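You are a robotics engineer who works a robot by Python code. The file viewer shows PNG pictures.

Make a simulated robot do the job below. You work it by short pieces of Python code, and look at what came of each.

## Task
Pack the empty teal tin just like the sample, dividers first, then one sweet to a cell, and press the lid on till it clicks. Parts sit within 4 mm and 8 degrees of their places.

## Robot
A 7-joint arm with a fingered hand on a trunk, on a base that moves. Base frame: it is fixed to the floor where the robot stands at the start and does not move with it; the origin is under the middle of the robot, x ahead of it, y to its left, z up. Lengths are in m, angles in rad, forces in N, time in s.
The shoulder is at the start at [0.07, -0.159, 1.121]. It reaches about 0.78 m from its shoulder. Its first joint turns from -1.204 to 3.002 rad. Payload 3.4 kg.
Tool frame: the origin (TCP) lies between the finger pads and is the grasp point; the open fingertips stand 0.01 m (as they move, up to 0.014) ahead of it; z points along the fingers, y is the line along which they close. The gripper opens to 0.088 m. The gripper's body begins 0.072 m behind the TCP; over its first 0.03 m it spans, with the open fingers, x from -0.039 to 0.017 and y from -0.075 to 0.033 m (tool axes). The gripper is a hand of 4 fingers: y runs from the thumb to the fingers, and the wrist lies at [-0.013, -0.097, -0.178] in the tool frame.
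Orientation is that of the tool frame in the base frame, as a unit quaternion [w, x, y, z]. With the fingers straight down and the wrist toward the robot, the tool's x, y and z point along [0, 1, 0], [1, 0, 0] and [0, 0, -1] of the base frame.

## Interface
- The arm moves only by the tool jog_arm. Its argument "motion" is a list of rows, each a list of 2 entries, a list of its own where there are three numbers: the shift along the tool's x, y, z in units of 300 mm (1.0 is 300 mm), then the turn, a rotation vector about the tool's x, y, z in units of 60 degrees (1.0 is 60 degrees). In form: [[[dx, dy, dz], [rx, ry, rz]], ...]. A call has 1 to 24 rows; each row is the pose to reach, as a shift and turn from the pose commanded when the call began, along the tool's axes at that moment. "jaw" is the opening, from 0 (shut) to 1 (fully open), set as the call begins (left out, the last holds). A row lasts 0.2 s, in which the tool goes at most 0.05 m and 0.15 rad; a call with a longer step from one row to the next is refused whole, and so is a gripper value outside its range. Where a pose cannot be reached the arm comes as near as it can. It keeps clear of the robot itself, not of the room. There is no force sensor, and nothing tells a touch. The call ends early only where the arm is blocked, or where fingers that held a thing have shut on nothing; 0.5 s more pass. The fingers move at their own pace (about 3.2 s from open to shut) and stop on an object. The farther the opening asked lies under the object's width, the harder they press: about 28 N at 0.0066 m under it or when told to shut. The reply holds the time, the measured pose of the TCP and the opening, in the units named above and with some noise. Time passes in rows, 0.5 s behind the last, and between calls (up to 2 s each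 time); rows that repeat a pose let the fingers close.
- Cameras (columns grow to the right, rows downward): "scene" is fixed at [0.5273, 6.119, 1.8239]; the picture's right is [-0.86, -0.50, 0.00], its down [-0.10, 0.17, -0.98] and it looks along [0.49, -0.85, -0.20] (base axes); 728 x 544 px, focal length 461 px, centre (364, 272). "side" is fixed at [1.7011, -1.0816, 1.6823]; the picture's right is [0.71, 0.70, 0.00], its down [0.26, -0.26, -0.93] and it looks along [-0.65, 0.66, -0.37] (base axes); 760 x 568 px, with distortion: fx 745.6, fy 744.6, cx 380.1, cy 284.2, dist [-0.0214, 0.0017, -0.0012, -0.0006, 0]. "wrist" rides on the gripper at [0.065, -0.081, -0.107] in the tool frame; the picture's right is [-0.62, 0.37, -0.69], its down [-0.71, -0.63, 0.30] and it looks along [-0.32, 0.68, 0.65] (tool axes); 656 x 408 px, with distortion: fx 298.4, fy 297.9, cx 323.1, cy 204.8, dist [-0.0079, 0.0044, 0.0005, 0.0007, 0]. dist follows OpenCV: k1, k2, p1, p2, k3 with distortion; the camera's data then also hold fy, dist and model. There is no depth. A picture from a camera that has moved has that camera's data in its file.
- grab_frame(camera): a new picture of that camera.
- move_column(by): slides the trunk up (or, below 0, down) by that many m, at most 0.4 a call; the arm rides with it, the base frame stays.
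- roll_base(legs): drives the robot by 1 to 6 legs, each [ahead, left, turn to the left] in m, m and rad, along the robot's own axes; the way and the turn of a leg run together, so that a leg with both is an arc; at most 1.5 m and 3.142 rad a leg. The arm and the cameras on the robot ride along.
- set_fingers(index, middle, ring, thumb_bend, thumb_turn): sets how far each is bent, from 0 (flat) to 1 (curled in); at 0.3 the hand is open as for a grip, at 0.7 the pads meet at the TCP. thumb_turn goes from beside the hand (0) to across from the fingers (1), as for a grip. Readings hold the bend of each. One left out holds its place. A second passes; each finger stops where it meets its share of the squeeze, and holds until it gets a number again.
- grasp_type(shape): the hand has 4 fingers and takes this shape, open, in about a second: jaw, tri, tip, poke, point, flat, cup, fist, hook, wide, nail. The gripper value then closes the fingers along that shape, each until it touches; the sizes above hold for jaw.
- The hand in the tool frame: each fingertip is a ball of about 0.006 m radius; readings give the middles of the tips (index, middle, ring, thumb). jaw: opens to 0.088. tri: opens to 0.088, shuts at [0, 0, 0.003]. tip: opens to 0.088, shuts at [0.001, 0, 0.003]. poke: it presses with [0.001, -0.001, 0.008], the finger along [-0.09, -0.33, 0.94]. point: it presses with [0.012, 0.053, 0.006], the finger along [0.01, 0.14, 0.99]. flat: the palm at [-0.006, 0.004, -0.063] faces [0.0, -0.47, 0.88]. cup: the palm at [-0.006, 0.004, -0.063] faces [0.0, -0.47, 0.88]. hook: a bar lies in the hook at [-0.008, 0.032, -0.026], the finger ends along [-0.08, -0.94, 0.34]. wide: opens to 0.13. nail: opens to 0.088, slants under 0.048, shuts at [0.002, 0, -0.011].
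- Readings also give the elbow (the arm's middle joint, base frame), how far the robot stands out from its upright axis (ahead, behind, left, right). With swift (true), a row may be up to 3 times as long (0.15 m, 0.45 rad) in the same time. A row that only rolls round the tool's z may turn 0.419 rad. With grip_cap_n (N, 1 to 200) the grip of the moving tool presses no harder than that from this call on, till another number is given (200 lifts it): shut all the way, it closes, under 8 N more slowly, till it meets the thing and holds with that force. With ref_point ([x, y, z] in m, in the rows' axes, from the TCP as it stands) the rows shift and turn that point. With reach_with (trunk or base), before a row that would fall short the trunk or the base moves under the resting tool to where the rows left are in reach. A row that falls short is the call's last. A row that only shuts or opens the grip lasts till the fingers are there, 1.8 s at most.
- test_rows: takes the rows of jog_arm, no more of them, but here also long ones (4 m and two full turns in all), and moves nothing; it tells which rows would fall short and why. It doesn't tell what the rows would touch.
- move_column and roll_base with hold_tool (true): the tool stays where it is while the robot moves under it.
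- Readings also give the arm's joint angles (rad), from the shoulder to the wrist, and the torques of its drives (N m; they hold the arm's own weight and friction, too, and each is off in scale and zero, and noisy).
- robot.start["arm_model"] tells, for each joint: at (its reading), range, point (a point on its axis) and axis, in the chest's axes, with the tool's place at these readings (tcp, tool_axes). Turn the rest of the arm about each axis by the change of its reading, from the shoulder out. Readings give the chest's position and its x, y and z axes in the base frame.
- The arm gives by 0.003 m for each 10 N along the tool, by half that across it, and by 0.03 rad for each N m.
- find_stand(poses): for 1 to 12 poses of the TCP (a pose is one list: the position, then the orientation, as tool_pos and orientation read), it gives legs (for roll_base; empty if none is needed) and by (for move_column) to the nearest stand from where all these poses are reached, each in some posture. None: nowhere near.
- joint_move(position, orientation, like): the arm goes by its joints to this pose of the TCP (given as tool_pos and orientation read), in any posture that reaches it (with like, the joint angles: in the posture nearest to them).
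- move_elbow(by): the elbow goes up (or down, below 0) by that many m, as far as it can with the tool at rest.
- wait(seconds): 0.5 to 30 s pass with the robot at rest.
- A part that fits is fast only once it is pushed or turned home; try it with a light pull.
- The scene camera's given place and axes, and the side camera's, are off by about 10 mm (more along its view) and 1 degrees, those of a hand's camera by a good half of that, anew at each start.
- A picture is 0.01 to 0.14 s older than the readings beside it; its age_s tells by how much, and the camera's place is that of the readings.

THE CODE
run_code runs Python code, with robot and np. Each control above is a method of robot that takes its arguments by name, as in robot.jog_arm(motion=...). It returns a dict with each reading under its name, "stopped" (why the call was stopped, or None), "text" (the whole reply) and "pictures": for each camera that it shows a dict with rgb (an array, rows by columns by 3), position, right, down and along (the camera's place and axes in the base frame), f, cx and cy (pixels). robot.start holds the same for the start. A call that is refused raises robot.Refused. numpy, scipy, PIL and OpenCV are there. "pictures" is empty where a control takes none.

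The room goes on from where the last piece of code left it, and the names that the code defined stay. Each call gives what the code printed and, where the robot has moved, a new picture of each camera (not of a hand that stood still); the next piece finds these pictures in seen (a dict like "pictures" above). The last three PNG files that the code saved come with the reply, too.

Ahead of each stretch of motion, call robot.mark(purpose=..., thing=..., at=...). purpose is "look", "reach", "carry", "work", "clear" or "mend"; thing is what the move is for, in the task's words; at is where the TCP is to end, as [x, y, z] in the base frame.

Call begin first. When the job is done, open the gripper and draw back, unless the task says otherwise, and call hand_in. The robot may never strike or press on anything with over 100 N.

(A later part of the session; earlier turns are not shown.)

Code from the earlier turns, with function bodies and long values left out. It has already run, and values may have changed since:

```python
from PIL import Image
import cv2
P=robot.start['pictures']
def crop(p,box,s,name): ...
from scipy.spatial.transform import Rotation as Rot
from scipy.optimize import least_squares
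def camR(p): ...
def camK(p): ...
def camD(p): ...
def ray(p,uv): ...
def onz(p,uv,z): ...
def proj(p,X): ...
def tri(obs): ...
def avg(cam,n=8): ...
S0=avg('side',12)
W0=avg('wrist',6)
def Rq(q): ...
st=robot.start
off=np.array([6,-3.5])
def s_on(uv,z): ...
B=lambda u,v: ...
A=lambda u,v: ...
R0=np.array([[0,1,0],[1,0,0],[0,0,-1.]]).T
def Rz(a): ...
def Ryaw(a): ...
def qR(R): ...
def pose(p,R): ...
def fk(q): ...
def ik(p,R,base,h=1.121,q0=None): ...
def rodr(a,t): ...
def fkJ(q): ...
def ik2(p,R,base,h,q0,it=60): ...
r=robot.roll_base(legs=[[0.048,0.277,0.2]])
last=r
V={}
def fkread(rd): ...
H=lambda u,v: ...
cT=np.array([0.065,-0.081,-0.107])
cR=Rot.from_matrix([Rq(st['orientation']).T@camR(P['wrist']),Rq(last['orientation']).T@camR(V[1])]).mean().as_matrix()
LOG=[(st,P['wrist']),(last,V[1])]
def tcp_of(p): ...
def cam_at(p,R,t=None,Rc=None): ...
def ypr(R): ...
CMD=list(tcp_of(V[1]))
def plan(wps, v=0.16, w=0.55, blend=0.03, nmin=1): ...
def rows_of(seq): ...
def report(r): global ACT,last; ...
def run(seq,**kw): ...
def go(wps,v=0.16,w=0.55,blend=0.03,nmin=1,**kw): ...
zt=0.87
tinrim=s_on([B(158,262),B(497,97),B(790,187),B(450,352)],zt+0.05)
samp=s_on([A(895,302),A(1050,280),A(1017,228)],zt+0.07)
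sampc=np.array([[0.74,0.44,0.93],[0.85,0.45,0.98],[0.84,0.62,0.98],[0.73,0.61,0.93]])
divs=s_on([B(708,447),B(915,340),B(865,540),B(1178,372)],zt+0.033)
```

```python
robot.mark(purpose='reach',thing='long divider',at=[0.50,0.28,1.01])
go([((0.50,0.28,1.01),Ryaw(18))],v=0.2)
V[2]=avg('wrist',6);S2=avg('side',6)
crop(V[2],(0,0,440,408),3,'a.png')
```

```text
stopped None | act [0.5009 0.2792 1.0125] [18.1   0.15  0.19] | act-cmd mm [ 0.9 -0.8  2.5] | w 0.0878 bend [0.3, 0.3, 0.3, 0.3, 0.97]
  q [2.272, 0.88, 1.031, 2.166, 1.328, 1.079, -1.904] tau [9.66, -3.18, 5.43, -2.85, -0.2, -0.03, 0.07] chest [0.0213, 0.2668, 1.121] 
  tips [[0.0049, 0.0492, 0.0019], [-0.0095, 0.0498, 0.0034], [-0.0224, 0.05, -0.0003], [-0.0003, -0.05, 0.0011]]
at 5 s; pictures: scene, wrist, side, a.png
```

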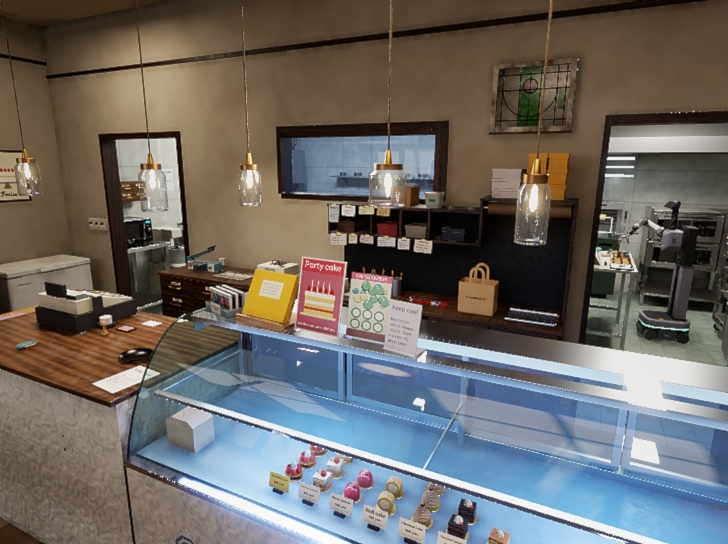

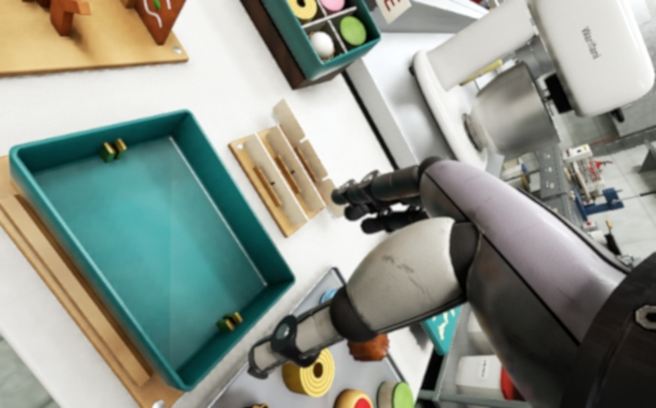

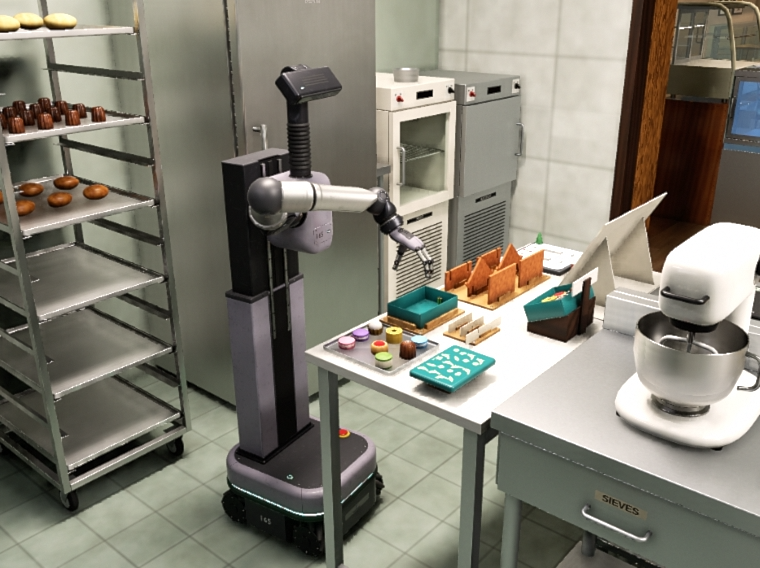

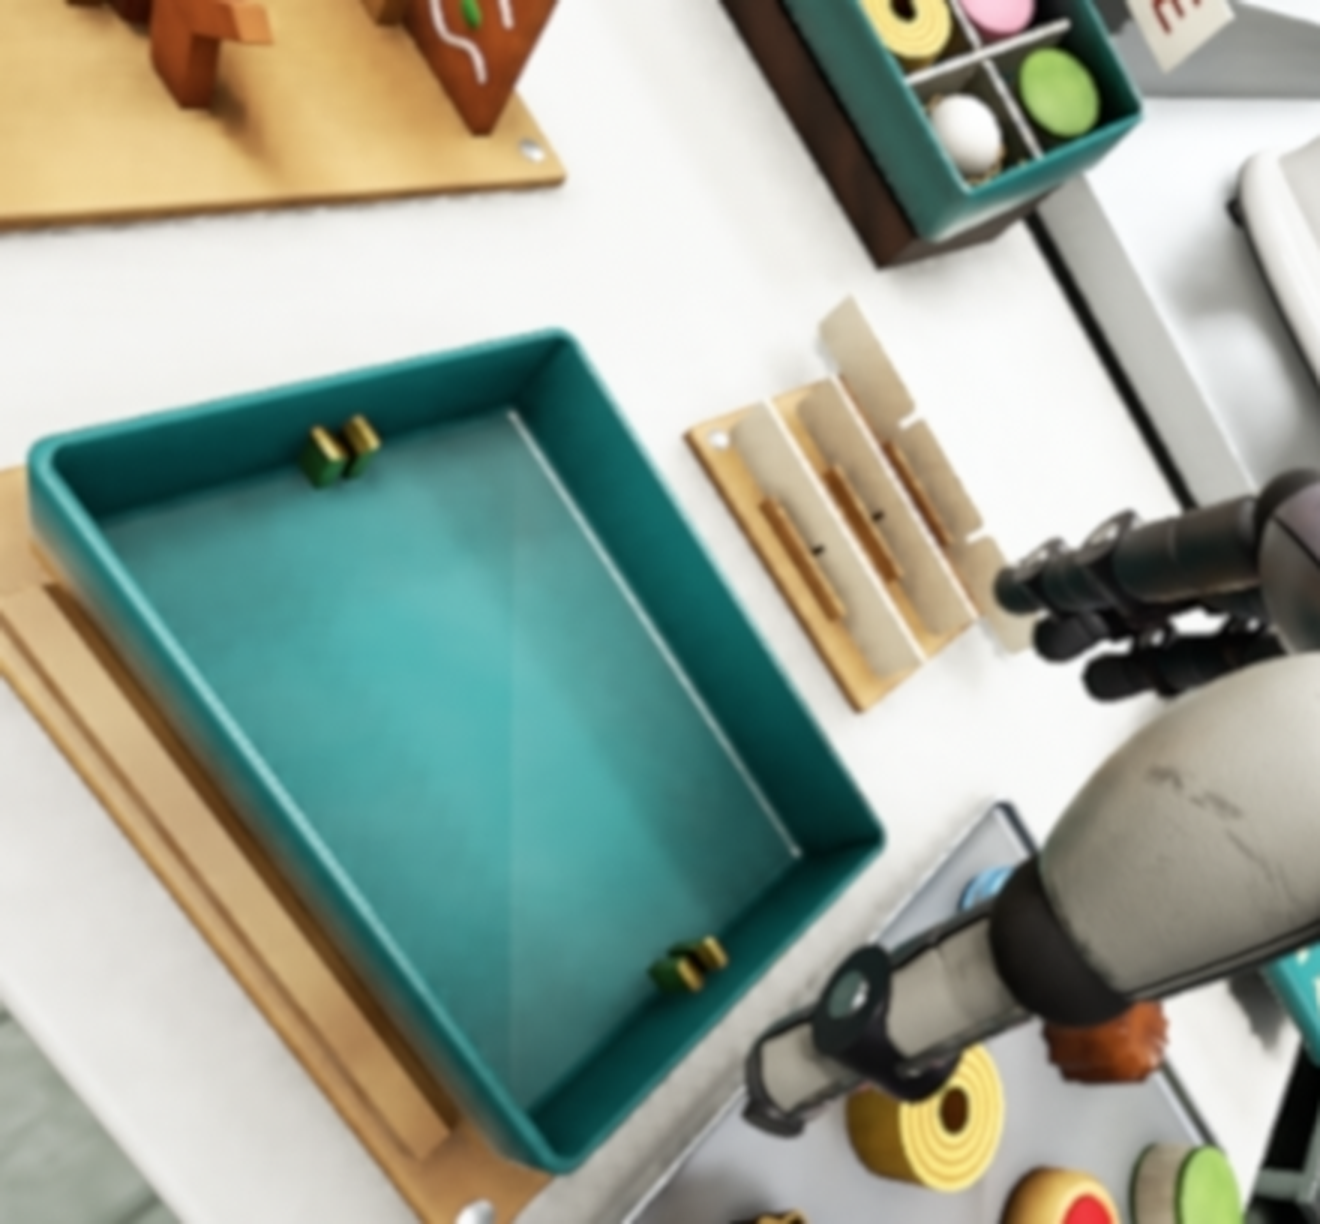

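```python
robot.mark(purpose='look',thing='sample',at=[0.665,0.385,1.02])
c=cam_at((0.665,0.385,1.02),Ryaw(24));print(proj(c,sampc),proj(c,divs))
go([((0.665,0.385,1.02),Ryaw(24))],v=0.18,jaw=0.6)
V[3]=avg('wrist',6);S3=avg('side',6)
crop(V[3],(0,0,440,408),3,'a.png')
```

```text
[[271.5075 186.8979]
 [371.0198 136.5745]
 [296.7476 -15.0405]
 [178.6121   6.8318]] [[229.4342 474.1914]
 [155.4755 340.3717]
 [307.3968 412.15  ]
 [222.7047 248.4312]]
stopped None | act [0.6642 0.3849 1.0224] [24.08 -0.    0.26] | act-cmd mm [-0.8 -0.1  2.4] | w 0.0534 bend [0.46, 0.46, 0.46, 0.46, 1.0]
  q [1.957, 0.33, 1.164, 1.157, 1.635, 0.93, -2.48] tau [14.83, 0.08, 4.99, -2.9, -0.09, -0.2, -0.01] chest [0.022, 0.2677, 1.1214] 
  tips [[0.0051, 0.0322, 0.0041], [-0.0091, 0.0336, 0.003], [-0.0231, 0.033, 0.0006], [0.0004, -0.0328, 0.0038]]
at 8 s; pictures: scene, wrist, side, a.png
```

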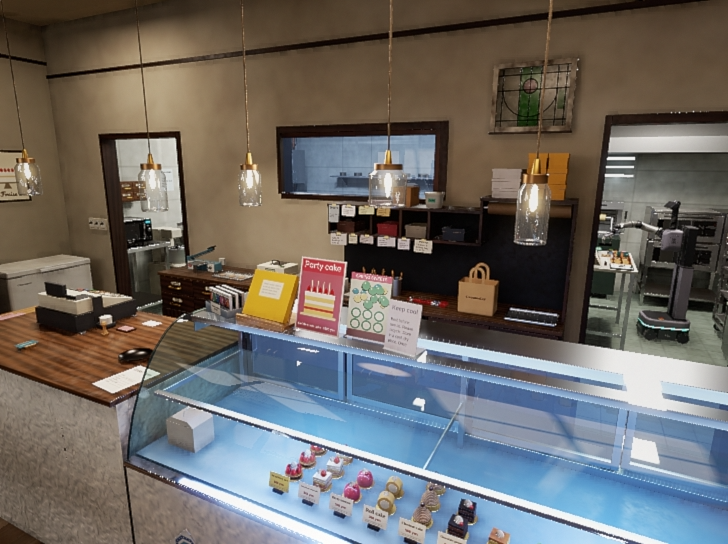

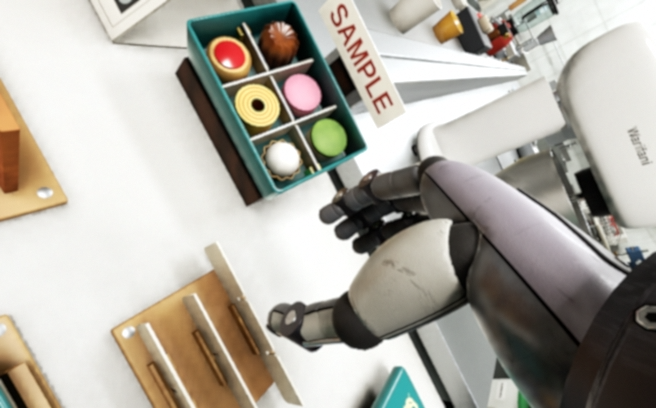

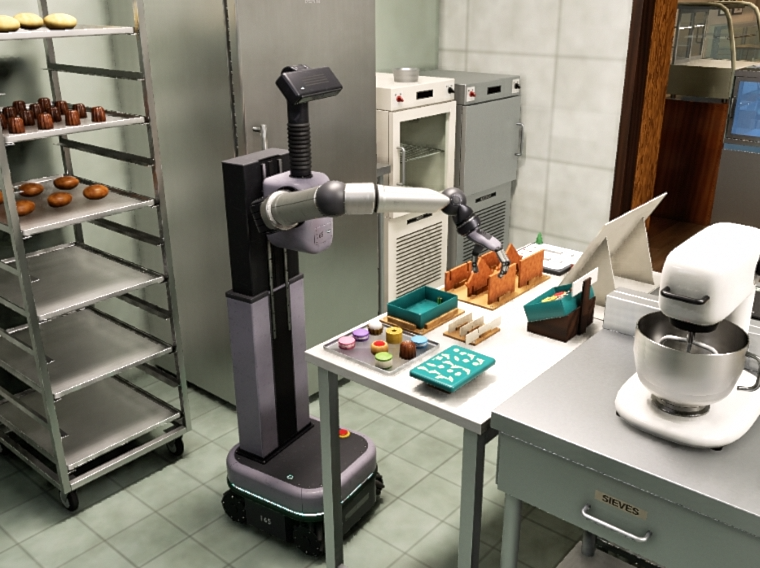

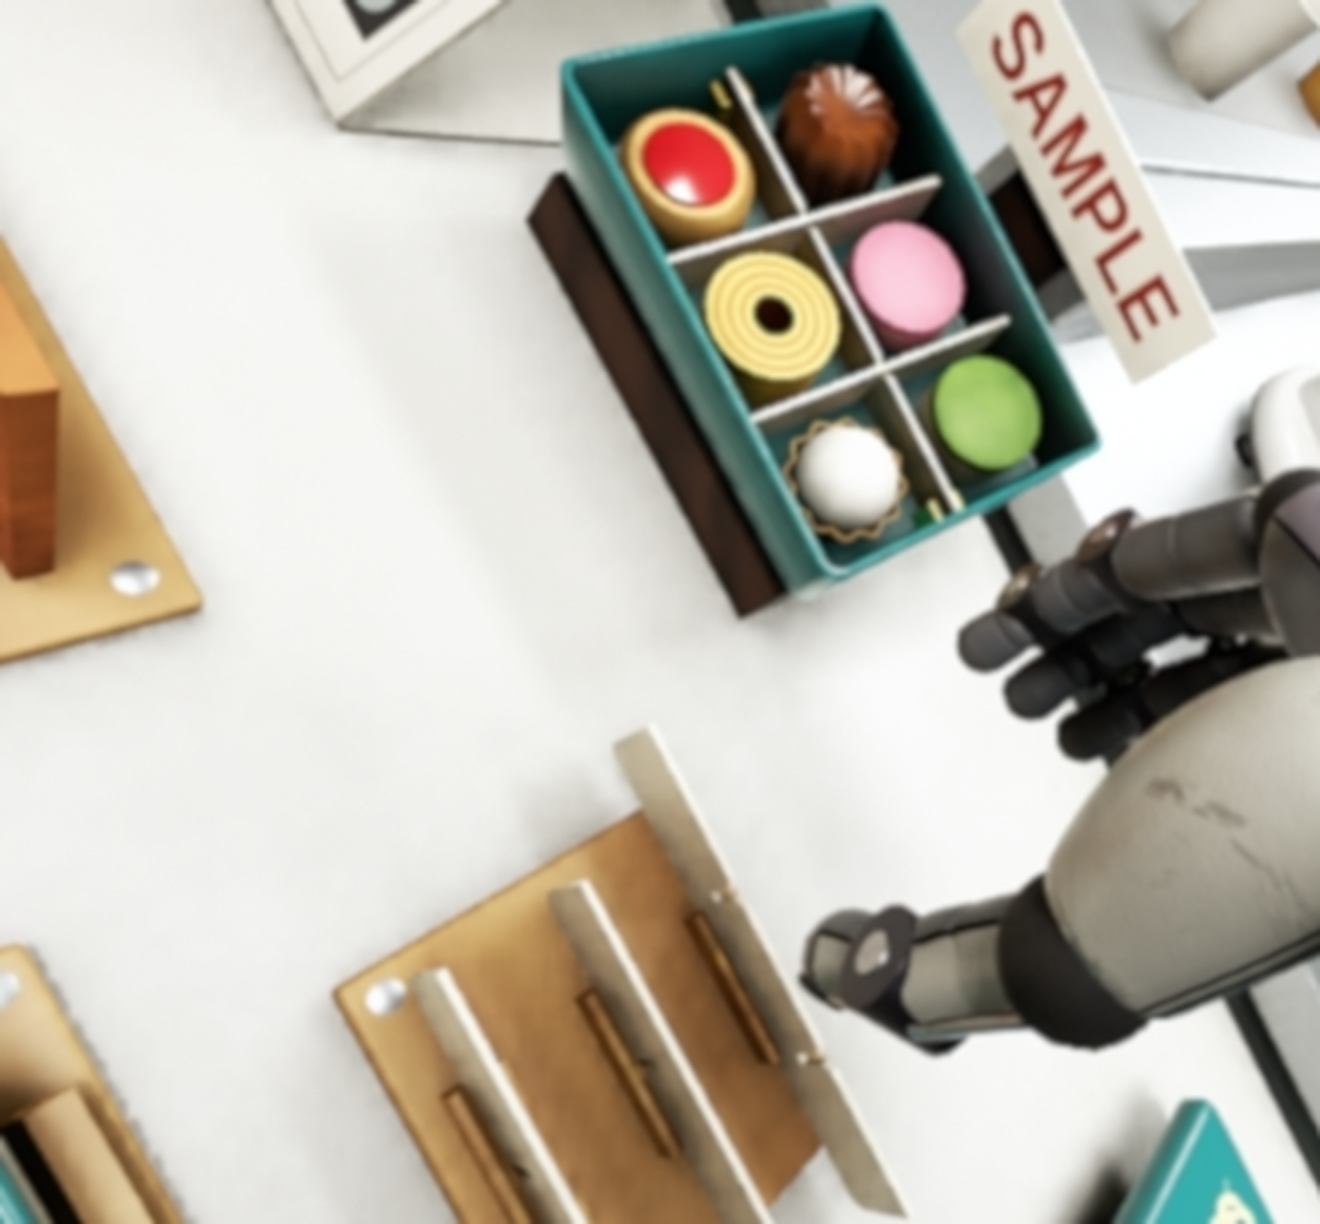

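```python
from PIL import ImageDraw
def zoom(p,c,half=14,s=12,gam=1.0,marks=(),lines=()):
    img=p['rgbf'] if 'rgbf' in p else p['rgb'].astype(float)
    hw,hh=(half,half) if np.isscalar(half) else half
    W,Hh=int(2*hw*s),int(2*hh*s);c=np.array(c,float)
    M=np.array([[1/s,0,c[0]-hw],[0,1/s,c[1]-hh]])
    z=cv2.warpAffine(img.astype(np.float32),M,(W,Hh),flags=cv2.INTER_CUBIC|cv2.WARP_INVERSE_MAP)
    im=Image.fromarray((np.clip(z/255,0,1)**gam*255).astype(np.uint8));d=ImageDraw.Draw(im)
    T_=lambda m:tuple((np.array(m)-c+(hw,hh))*s)
    for m in marks:
        x,y=T_(m);d.line([x-5,y,x+5,y],fill=(255,0,0));d.line([x,y-5,x,y+5],fill=(255,0,0))
    for L in lines: d.line([T_(m) for m in L],fill=(255,0,255))
    return im
def sheet(ims,cols,name,labels=None):
    w=max(i.width for i in ims);h=max(i.height for i in ims);S=Image.new('RGB',(w*cols,h*((len(ims)+cols-1)//cols)))
    for k,i in enumerate(ims):
        S.paste(i,(k%cols*w,k//cols*h))
        if labels: ImageDraw.Draw(S).text((k%cols*w+3,k//cols*h+3),str(labels[k]),fill=(255,0,0))
    S.save(name)
def ball(p,X,r):
    d=X-p['position'];d/=np.linalg.norm(d);a=np.cross(d,[0.1,0.2,1]);a/=np.linalg.norm(a);b=np.cross(d,a);t=np.linspace(0,2*np.pi,40)
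    return proj(p,X+r*(np.cos(t)[:,None]*a+np.sin(t)[:,None]*b))
ct=cam_at((0,0,0),np.eye(3))
ims=[]
for p,rd in((W0,st),(V[2],LOG[2][0]),(V[3],LOG[3][0])):
    tp=np.array(rd['fingertips']);uv=proj(ct,tp);L=[ball(ct,x,0.006) for x in tp]
    ims+=[zoom(p,uv[1],32,7,0.6,uv,L),zoom(p,uv[3]+(10,0),32,7,0.6,uv,L)]
sheet(ims[0::2]+ims[1::2],3,'a.png')
G=lambda u,v:np.array(((u+.5)/3-.5,(v+.5)/3-.5))
OBS={'rackNR':{1:H(131,168),2:G(861,709)},'rackNL':{2:G(686,435),3:G(335,993)},'rackS':{2:G(718,439),3:G(385,996)},
'longR':{1:H(311,146),3:G(903,1215)},'longL':{2:G(851,297),3:G(648,727)},'slotL':{2:G(915,420),3:G(727,895)},'slotR':{1:H(251,67),2:G(985,535),3:G(818,1058)},
's1R':{1:H(156,121),2:G(922,662)},'s2R':{1:H(222,110),2:G(975,618)},'s1L':{2:G(768,402),3:G(441,970)},'s2L':{2:G(833,380),3:G(583,882)},
'gC':{2:G(565,177),3:G(201,603)},'gS':{2:G(531,150),3:G(134,578)},'sB':{2:G(879,268),3:G(741,617)},'sW':{2:G(965,133),3:G(850,475)},'sG':{2:G(1060,92),3:G(987,411)},'sFR':{2:G(1142,112),3:G(1100,445)},
'baum':{1:H(138,382),2:G(955,1110)},'tray':{1:H(268,248),2:G(1005,803)},'tinFR':{1:H(44,183),2:G(887,838)},'lidNL':{1:H(412,236),3:G(1200,1103)}}
ims=[];lab=[]
for n,o in OBS.items():
    X,e=tri([(V[k],uv) for k,uv in o.items()]);print(n,X,np.round(e,1).tolist())
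    for k,uv in o.items(): ims.append(zoom(V[k],uv,10,9,1.5,[uv]));lab.append(n+str(k))
sheet(ims,8,'b.png',lab)
```

```text
rackNR [0.6209 0.273  0.8596] [[-0.0, 0.0], [0.0, -0.0]]
rackNL [0.6089 0.3899 0.8644] [[-0.3, -0.2], [0.4, 0.2]]
rackS [0.6162 0.384  0.8696] [[-0.4, -0.2], [0.6, 0.3]]
longR [0.7034 0.2536 0.8881] [[-1.3, 0.5], [1.7, -0.9]]
longL [0.6919 0.4164 0.8932] [[-0.4, -0.3], [0.6, 0.3]]
slotL [0.6941 0.3629 0.8897] [[-0.8, -0.4], [1.1, 0.6]]
slotR [0.701  0.3072 0.8878] [[-1.4, 0.0], [-0.5, 0.3], [2.5, -0.8]]
s1R [0.6327 0.279  0.889 ] [[-0.3, 0.4], [0.3, -0.4]]
s2R [0.668  0.281  0.8903] [[0.0, -0.1], [-0.0, 0.1]]
s1L [0.6227 0.3849 0.8938] [[-0.8, -0.5], [1.3, 0.7]]
s2L [0.6586 0.3866 0.8928] [[-0.8, -0.5], [1.1, 0.6]]
gC [0.6168 0.4871 0.8668] [[0.1, 0.1], [-0.1, -0.1]]
gS [0.6072 0.4951 0.8699] [[-0.0, -0.0], [0.0, 0.0]]
sB [0.756  0.4398 0.8658] [[-0.2, -0.1], [0.2, 0.1]]
sW [0.7717 0.4639 0.9288] [[-0.2, -0.1], [0.2, 0.2]]
sG [0.82   0.4673 0.9548] [[-0.5, -0.3], [0.7, 0.4]]
sFR [0.839  0.4412 0.9775] [[0.1, 0.0], [-0.2, -0.1]]
baum [0.5509 0.1588 0.8888] [[-0.4, 0.4], [0.3, -0.5]]
tray [0.6531 0.2088 0.8692] [[0.3, -0.4], [-0.3, 0.4]]
tinFR [0.5652 0.245  0.9084] [[-0.5, 0.5], [0.4, -0.6]]
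lidNL [0.7817 0.1993 0.89  ] [[20.7, -19.5], [-29.1, 24.8]]
at 8 s; pictures: a.png, b.png
```

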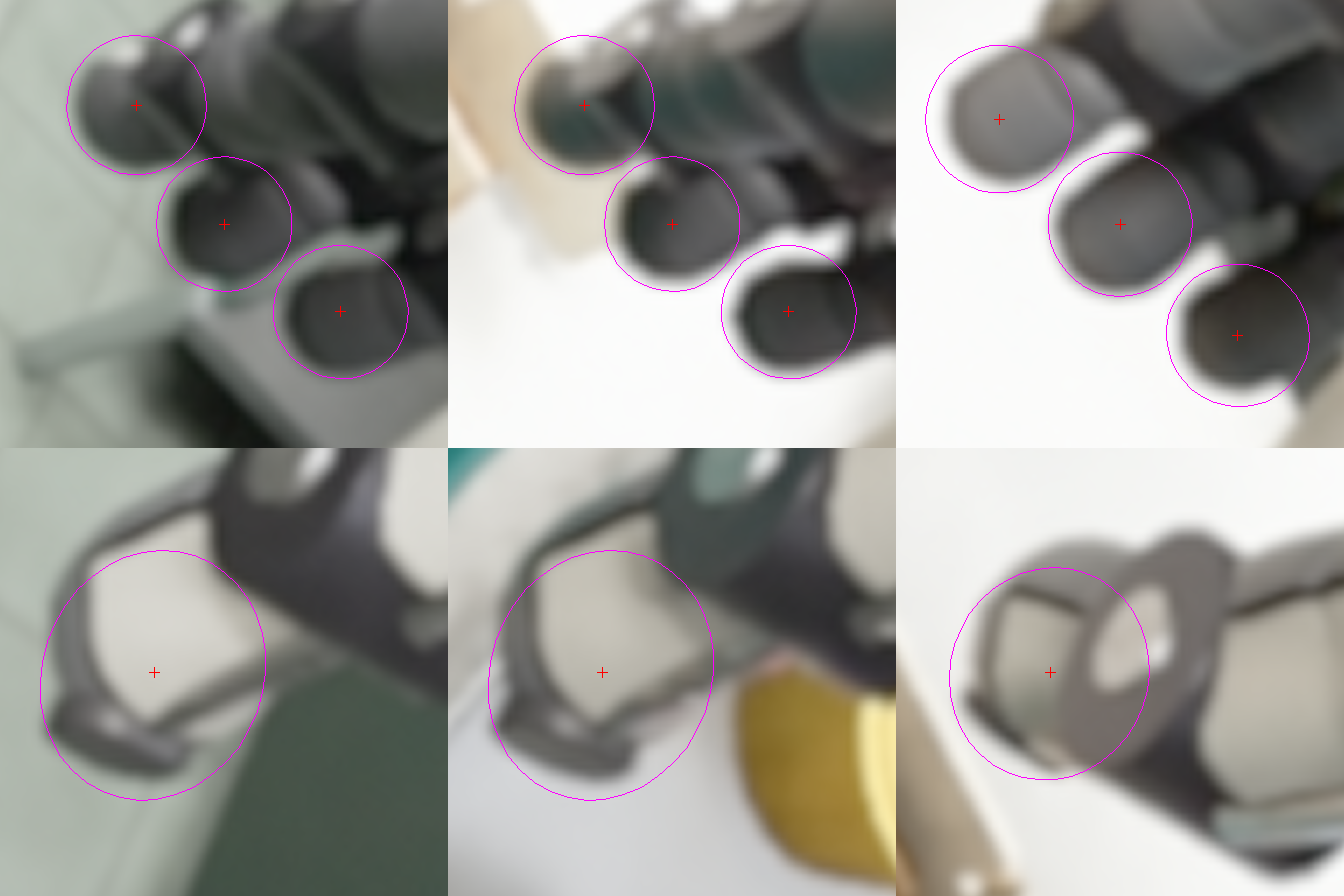

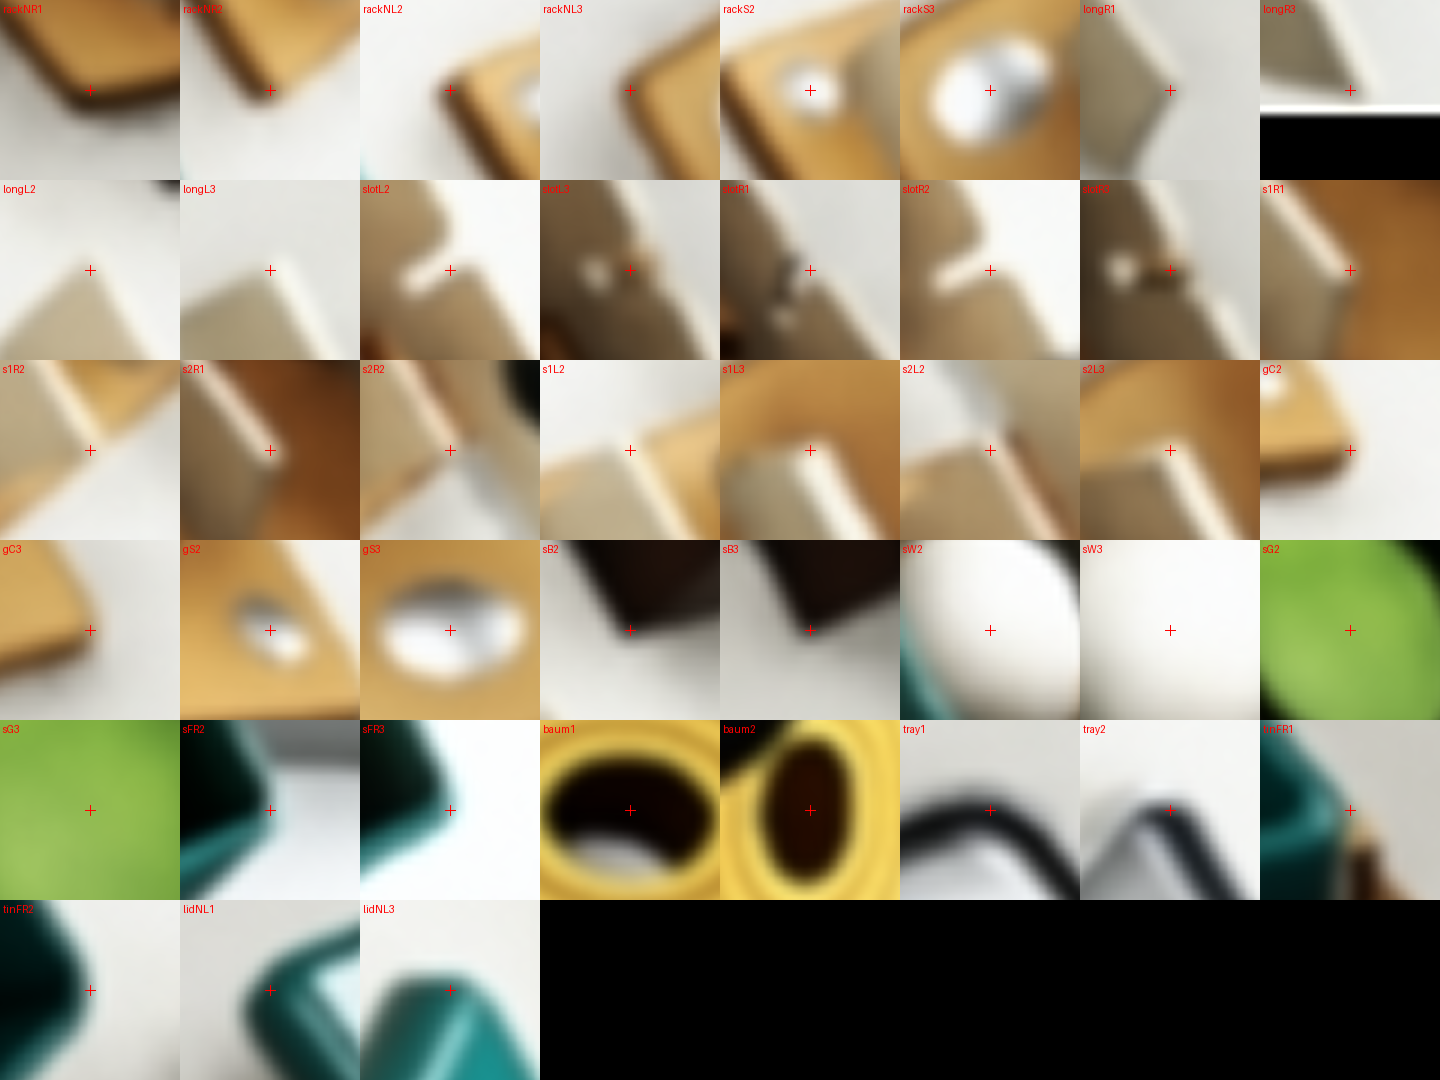

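```python
cor={'rackNR':{1:(-.7,.5),2:(.4,1.3)},'rackNL':{2:(-.2,-1.3),3:(-1.1,-.5)},'rackS':{2:(-.2,-.2),3:(0,.2)},'longR':{1:(.9,-.4),3:(2.7,1.1)},'longL':{2:(.6,-2),3:(.8,-1.4)},
'slotL':{2:(1.7,-2.9),3:(1.3,-1.3)},'slotR':{1:(-.5,-1.3),2:(.8,-2.4),3:(1.7,-.2)},'s1R':{1:(0,.6),2:(.8,-1.3)},'s2R':{1:(.8,.9),2:(.5,0)},'s1L':{2:(-.9,-1.1),3:(0,-1)},'s2L':{2:(-.2,-2),3:(0,-1.1)},
'gC':{2:(1.1,-1.1),3:(1.4,-.2)},'gS':{2:(0,.1),3:(.3,.1)},'sB':{2:(-.4,1.2),3:(-.3,1.2)},'baum':{1:(0,1.1),2:(-.4,.2)}}
for n,o in cor.items():
    for k,d in o.items(): OBS[n][k]=OBS[n][k]+d
OBS.pop('lidNL');OBS.pop('tray');OBS.pop('tinFR')
TIPOBS=[]
for rd,ds in ((st,[(.1,.7),(.2,.1),(0,.6)]),(LOG[3][0],[(.8,.1),(-.6,.6),(0,-.4)])):
    tp=np.array(rd['fingertips'])
    for i,d in enumerate(ds): TIPOBS.append((tp[i],proj(ct,tp[i])+d))
MNT=np.zeros(6)
def fix(p,m=None):
    m=MNT if m is None else m
    t,R=tcp_of(p);c=cam_at(t,R,cT+m[:3],Rot.from_rotvec(m[3:]).as_matrix()@cR)
    for k in('rgb','rgbf'):
        if k in p:c[k]=p[k]
    return c
def toolcam(m=None):
    m=MNT if m is None else m
    return cam_at((0,0,0),np.eye(3),cT+m[:3],Rot.from_rotvec(m[3:]).as_matrix()@cR)
SAMEZ=[['longR','longL','slotL','slotR','s1R','s2R','s1L','s2L'],['rackNR','rackNL']]
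def BA(verbose=True):
    names=list(OBS);X0=np.array([tri([(V[k],uv) for k,uv in OBS[n].items()])[0] for n in names])
    def f(x):
        m=x[:6];X=dict(zip(names,x[6:].reshape(-1,3)));out=[m[:3]/0.004,m[3:]/0.008]
        for k in V:
            ns=[n for n in names if k in OBS[n]]
            if ns: out.append(((proj(fix(V[k],m),np.array([X[n] for n in ns]))-np.array([OBS[n][k] for n in ns]))/0.4).ravel())
        out.append(((proj(toolcam(m),np.array([a for a,b in TIPOBS]))-np.array([b for a,b in TIPOBS]))/0.8).ravel())
        for g in SAMEZ:
            z=np.array([X[n][2] for n in g]);out.append((z-z.mean())/0.0002)
        return np.concatenate(out)
    s=least_squares(f,np.r_[MNT,X0.ravel()],loss='soft_l1',x_scale=0.001)
    C=np.linalg.inv(s.jac.T@s.jac);X=dict(zip(names,s.x[6:].reshape(-1,3)))
    print('mount',s.x[:6],'sd',np.sqrt(np.diag(C))[:6],'cost',s.cost,len(s.fun)-len(s.x))
    if verbose:
        for n in names: print(n,X[n],[np.round(proj(fix(V[k],s.x[:6]),X[n])-uv,1).tolist() for k,uv in OBS[n].items()])
    return s.x[:6],X
MNT,XP=BA()
print([ (Rq(r['orientation']).T@(p['position']-r['tool_pos'])) for r,p in LOG])
```

```text
mount [-0.0014  0.0025 -0.0043  0.0244  0.0148 -0.0001] sd [0.0013 0.0017 0.0016 0.0028 0.0024 0.0015] cost 19.06421438496839 42
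rackNR [0.6114 0.2735 0.8648] [[-0.3, 0.1], [0.7, -0.1]]
rackNL [0.6041 0.3914 0.8649] [[-0.1, 0.4], [-0.0, -0.2]]
rackS [0.612  0.3847 0.869 ] [[0.2, 0.1], [-0.1, -0.1]]
longR [0.6978 0.2544 0.8913] [[-0.1, 0.2], [0.0, -0.1]]
longL [0.6902 0.4185 0.8913] [[0.1, 0.2], [-0.1, -0.1]]
slotL [0.6906 0.3649 0.8913] [[-0.2, -0.1], [0.1, 0.1]]
slotR [0.6945 0.3093 0.8912] [[-0.3, -0.3], [1.1, 0.5], [0.1, -0.1]]
s1R [0.6263 0.2809 0.8913] [[-0.0, -0.2], [0.1, 0.1]]
s2R [0.6615 0.282  0.8913] [[-0.2, 0.0], [0.5, -0.1]]
s1L [0.6199 0.3865 0.8914] [[-0.4, 0.5], [0.1, -0.1]]
s2L [0.6558 0.3886 0.8913] [[-0.2, 0.3], [0.1, -0.1]]
gC [0.6134 0.4883 0.8679] [[0.1, 0.1], [-0.1, -0.1]]
gS [0.6034 0.497  0.8691] [[-0.3, -0.3], [0.1, 0.2]]
sB [0.7551 0.4407 0.8574] [[0.3, 0.1], [-0.2, -0.1]]
sW [0.7746 0.4664 0.9212] [[0.2, 0.1], [-0.1, -0.1]]
sG [0.8264 0.4704 0.9454] [[-0.1, -0.1], [0.1, 0.1]]
sFR [0.8452 0.4426 0.9695] [[1.4, 0.1], [-0.4, -0.1]]
baum [0.5451 0.161  0.8898] [[0.1, -0.2], [-0.1, 0.2]]
[array([ 0.0649, -0.0798, -0.1091]), array([ 0.064 , -0.0818, -0.1064]), array([ 0.0652, -0.0817, -0.1091]), array([ 0.0639, -0.0824, -0.108 ])]
at 8 s; pictures: none, as the robot has not moved
```

```python
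robot.mark(purpose='reach',thing='long divider',at=[0.6935,0.337,0.887])
r=robot.grasp_type(shape='tri');print(r['fingertips'],r['bend'],r['tool_pos']);LOG.append((r,robot.grab_frame(camera='wrist')['pictures']['wrist']))
go([((0.6935,0.338,0.925),Ryaw(3.3))],v=0.07,w=0.25,jaw=0.24)
V[4]=avg('wrist',6);S4=avg('side',6)
crop(V[4],(0,0,440,408),3,'a.png');crop(S4,(420,260,530,350),9,'b.png')
```

```text
[[0.0064, 0.0486, 0.0013], [-0.0079, 0.049, 0.0034], [-0.0206, -0.0056, -0.0421], [0.0004, -0.0504, 0.0024]] [0.3, 0.3, 0.92, 0.33, 0.97] [0.6648, 0.3863, 1.0214]
stopped None | act [0.6927 0.3377 0.9281] [ 3.29  0.04 -0.01] | act-cmd mm [-0.8 -0.3  3.1] | w 0.0198 bend [0.61, 0.61, 0.95, 0.61, 1.0]
  q [1.85, 0.305, 0.984, 1.131, 1.438, 0.881, -2.019] tau [15.31, -0.09, 4.14, -2.98, -0.31, -0.23, 0.06] chest [0.0222, 0.2676, 1.1214] 
  tips [[0.0076, 0.0147, 0.0028], [-0.0073, 0.0154, 0.0034], [-0.0202, -0.0053, -0.0467], [0.0007, -0.0172, 0.0036]]
at 11 s; pictures: scene, wrist, side, a.png, b.png
```

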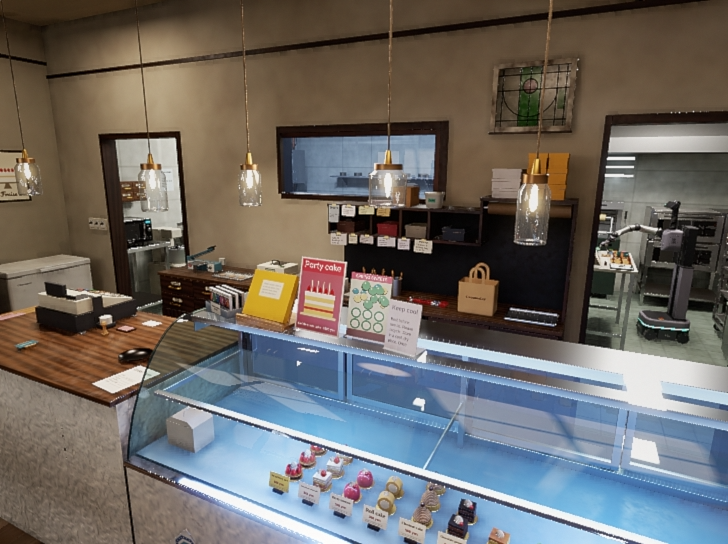

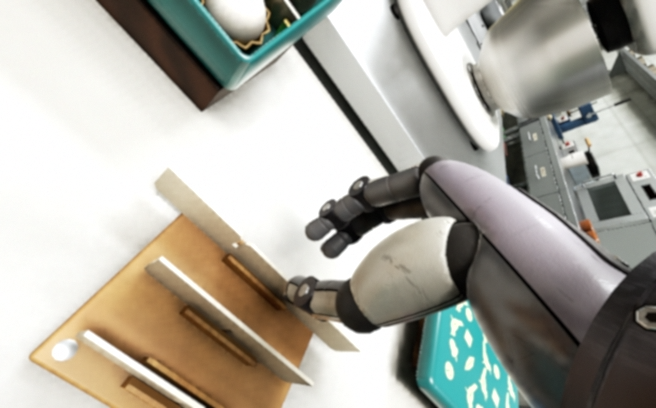

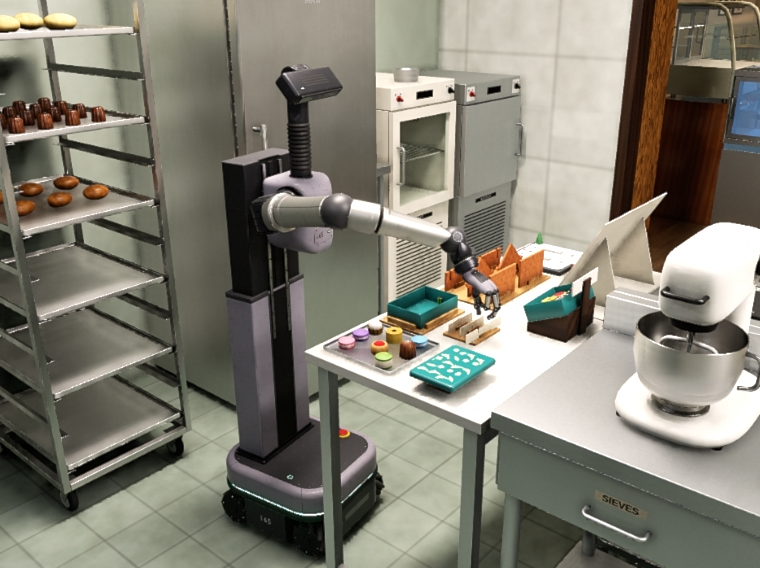

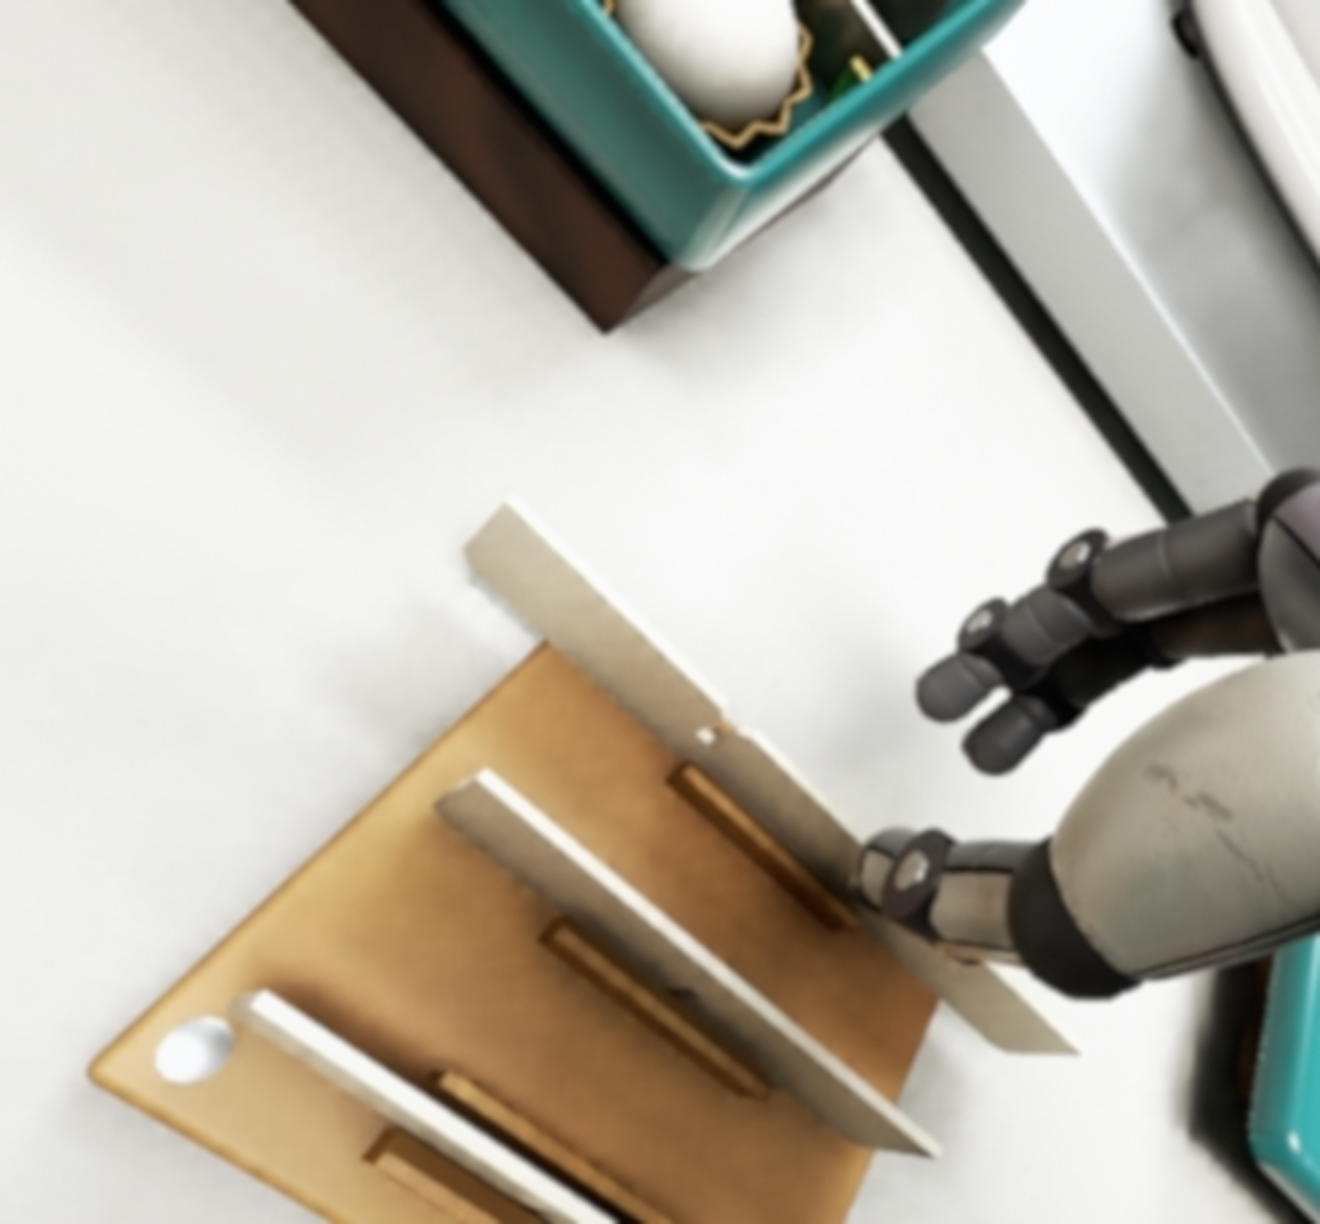

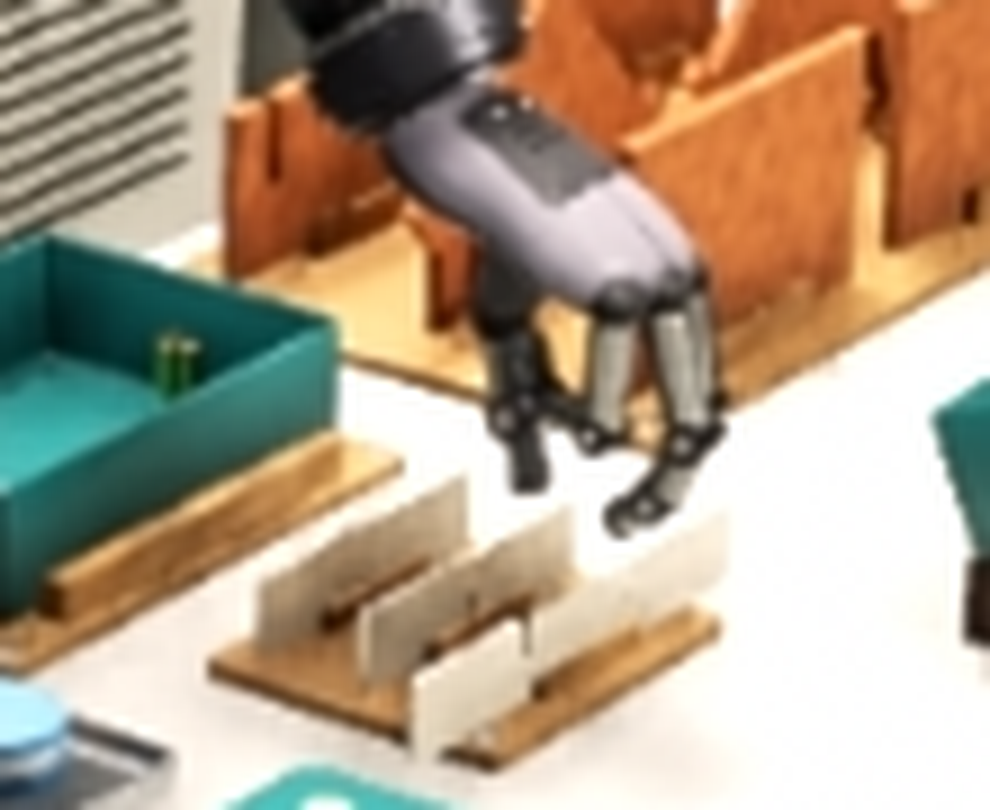

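```python
new={'rackNL':G(90,1073),'rackS':G(195,1050),'longR':G(1083,1053),'longL':G(511,497),'slotL':G(738,717),'s2R':G(941,1156),'s1L':G(257,993),'s2L':G(481,771),'sB':G(605,336)}
c=fix(V[4]);ims=[];lab=[]
for n,uv in new.items():
    print(n,(proj(c,XP[n])-uv).round(1));OBS[n][4]=uv;ims.append(zoom(V[4],uv,10,12,2.5,[uv]));lab.append(n)
tp=np.array(last['fingertips']);tc=toolcam();uv=proj(tc,tp)
for i in (0,1,3): ims.append(zoom(V[4],uv[i],15,8,1,uv,[ball(tc,x,0.005) for x in tp]));lab.append(i)
sheet(ims,4,'a.png',lab)
MNT,XP=BA()
```

```text
rackNL [-10.3   3.9]
rackS [-8.3  3.4]
longR [-2.7  2.1]
longL [-6.6  1.5]
slotL [-8.1  3.8]
s2R [-6.  -1.8]
s1L [-6.9  1.4]
s2L [-6.8  1.3]
sB [-4.1  2.4]
mount [ 0.0012 -0.0009 -0.0029  0.0097 -0.0007 -0.    ] sd [0.0003 0.0008 0.0006 0.0016 0.0016 0.001 ] cost 52.79758365988844 60
rackNR [0.6144 0.2715 0.8637] [[-0.0, -0.5], [0.2, 0.4]]
rackNL [0.6056 0.3899 0.8638] [[-0.5, 1.6], [0.8, -0.2], [-0.1, 0.0]]
rackS [0.6131 0.3835 0.8698] [[0.1, 0.4], [0.5, -0.3], [-0.2, 0.1]]
longR [0.6993 0.2523 0.8928] [[-0.2, -0.3], [0.6, -0.1], [0.0, 0.2]]
longL [0.6908 0.4174 0.893 ] [[-0.2, 0.9], [0.4, -0.2], [-0.1, 0.0]]
slotL [0.6935 0.3636 0.8929] [[0.2, 0.4], [2.5, -1.0], [-0.5, 0.3]]
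slotR [0.6957 0.3078 0.8928] [[-1.0, -1.8], [0.3, 1.4], [0.6, -0.0]]
s1R [0.6282 0.2791 0.8928] [[-0.1, -2.1], [0.5, 0.6]]
s2R [0.6616 0.2785 0.893 ] [[-0.7, 0.1], [0.3, 2.5], [-0.1, -0.3]]
s1L [0.6198 0.3857 0.893 ] [[-0.8, 0.5], [-0.1, -0.0], [0.1, -0.1]]
s2L [0.656  0.3875 0.893 ] [[-0.6, 0.8], [0.4, -0.0], [-0.1, -0.1]]
gC [0.614  0.4867 0.869 ] [[0.4, 0.4], [-0.2, -0.3]]
gS [0.6041 0.4953 0.8697] [[0.0, 0.0], [-0.0, -0.0]]
sB [0.7546 0.4393 0.8623] [[0.1, -0.1], [-0.1, -0.3], [0.0, 0.2]]
sW [0.7714 0.4648 0.9267] [[0.1, 0.1], [-0.1, -0.1]]
sG [0.8214 0.4688 0.9518] [[-0.3, -0.1], [0.2, 0.1]]
sFR [0.8398 0.4418 0.9759] [[0.9, 0.1], [-0.4, -0.1]]
baum [0.5468 0.1584 0.8903] [[0.1, -0.2], [-0.2, 0.2]]
at 11 s; pictures: a.png
```

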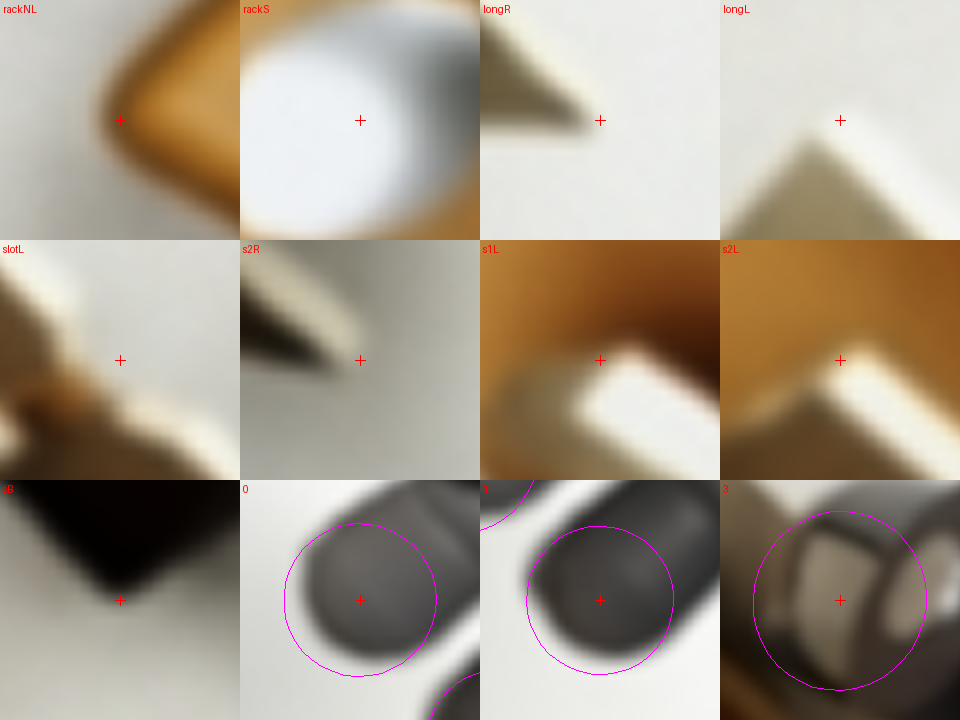

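```python
for r,p in LOG:
    t,R=tcp_of(p);a,b=fkread(r)
    print(t,ypr(R).round(3),'| read-cam',((r['tool_pos']-t)*1e3).round(1),(ypr(Rq(r['orientation']))-ypr(R)).round(2),'| fk-cam',((a-t)*1e3).round(1),(ypr(b)-ypr(R)).round(2),r['robot x, y, heading'],r['chest axes'][2])
a=LOG[3][1]['rgb'].mean(2)[:200,:400].astype(np.float32);b=LOG[4][1]['rgb'].mean(2)[:200,:400].astype(np.float32)
print(cv2.findTransformECC(a,b,np.eye(2,3,dtype=np.float32),cv2.MOTION_EUCLIDEAN))
print(proj(LOG[3][1],XP['sW']),proj(LOG[4][1],XP['sW']))
f1=robot.grab_frame(camera='wrist')['pictures']['wrist']['rgb'].astype(float);f2=robot.grab_frame(camera='wrist')['pictures']['wrist']['rgb'].astype(float);print(np.std(f1-f2))
for n,d in {'slotL':(-2.2,1.0),'s2R':(-.8,-.3),'s1L':(.3,1.2),'s2L':(0,.4),'longL':(-.8,0),'longR':(.2,0),'rackNL':(0,0)}.items(): OBS[n][4]=new[n]+d
MNT,XP=BA()
```

```text
[ 0.4732 -0.3454  1.1166] [-0.038 -0.001  0.076] | read-cam [-1.4  0.2 -2.2] [0.04 0.08 0.  ] | fk-cam [-1.5  2.2  0.3] [ 0.09 -0.05 -0.16] [0.0011, -0.0001, 0.0] [0.0002, -0.0018, 1.0]
[0.5517 0.0256 1.1158] [11.805  0.082 -0.012] | read-cam [0.7 1.1 0.7] [-0.04 -0.08  0.01] | fk-cam [0.3 2.6 0.7] [ 0.   -0.1   0.05] [0.0243, 0.2708, 0.205] [0.0005, -0.0012, 1.0]
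[0.5009 0.2792 1.0125] [18.102  0.154  0.192] | read-cam [ 1.   0.1 -1.8] [ 0.04 -0.13 -0.03] | fk-cam [-0.1  1.7 -2.1] [-0.01 -0.09 -0.14] [0.0243, 0.2709, 0.205] [0.0007, -0.0011, 1.0]
[0.6642 0.3849 1.0224] [24.076 -0.002  0.258] | read-cam [ 0.8  1.9 -1.1] [0.01 0.01 0.16] | fk-cam [1.3 3.9 0.1] [-0.03 -0.2   0.01] [0.0243, 0.2709, 0.205] [0.0012, -0.0006, 1.0]
[0.664  0.3845 1.0226] [24.065 -0.002  0.259] | read-cam [ 0.8  1.8 -1.2] [0.02 0.01 0.15] | fk-cam [ 0.9  3.7 -1.3] [-0.05 -0.08 -0.06] [0.0243, 0.2709, 0.205] [0.0012, -0.0006, 1.0]
[0.6927 0.3377 0.9281] [ 3.287  0.039 -0.011] | read-cam [ 1.1  1.5 -2.1] [-0.05 -0.03  0.17] | fk-cam [ 0.6  3.5 -1.8] [-0.01 -0.04 -0.1 ] [0.0243, 0.2709, 0.205] [0.0013, -0.0006, 1.0]
(0.9938235473237047, array([[ 1.    , -0.0004, -0.1665],
       [ 0.0004,  1.    , -0.4865]], dtype=float32))
[281.337  158.3079] [281.1583 157.9529]
1.0823325235491228
mount [ 0.0012 -0.001  -0.0033  0.0108  0.0005 -0.0001] sd [0.0004 0.0008 0.0006 0.0016 0.0016 0.0011] cost 49.185405651662 60
rackNR [0.6139 0.2718 0.8639] [[-0.0, -0.4], [0.1, 0.3]]
rackNL [0.6053 0.39   0.864 ] [[-0.4, 1.6], [1.0, -0.3], [-0.1, 0.1]]
rackS [0.6128 0.3836 0.8697] [[0.1, 0.5], [0.6, -0.5], [-0.2, 0.2]]
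longR [0.699  0.2525 0.8931] [[-0.0, -0.2], [0.7, -0.2], [-0.1, 0.3]]
longL [0.6903 0.4177 0.8932] [[-0.3, 0.7], [0.2, -0.4], [-0.1, 0.1]]
slotL [0.692  0.3641 0.8932] [[-0.4, 0.3], [1.4, -0.8], [-0.1, 0.3]]
slotR [0.6951 0.3079 0.893 ] [[-0.9, -1.7], [0.3, 1.4], [0.5, -0.0]]
s1R [0.6276 0.2793 0.893 ] [[-0.1, -1.9], [0.4, 0.6]]
s2R [0.6612 0.2791 0.8931] [[-0.8, -0.0], [0.2, 2.1], [0.1, -0.2]]
s1L [0.6194 0.3855 0.8932] [[-0.6, 0.8], [0.0, 0.4], [-0.0, -0.3]]
s2L [0.6557 0.3875 0.8932] [[-0.4, 0.9], [0.5, 0.1], [-0.2, -0.1]]
gC [0.6136 0.4868 0.8692] [[0.4, 0.4], [-0.2, -0.3]]
gS [0.6036 0.4955 0.87  ] [[0.0, 0.1], [-0.0, -0.0]]
sB [0.7545 0.4396 0.8622] [[0.2, -0.1], [0.0, -0.5], [-0.1, 0.3]]
sW [0.7712 0.4649 0.9266] [[0.1, 0.1], [-0.1, -0.1]]
sG [0.8213 0.4689 0.9517] [[-0.3, -0.1], [0.2, 0.1]]
sFR [0.8396 0.4418 0.9758] [[1.0, 0.1], [-0.4, -0.1]]
baum [0.5463 0.1587 0.8905] [[0.1, -0.2], [-0.1, 0.2]]
at 11 s; pictures: none, as the robot has not moved
```

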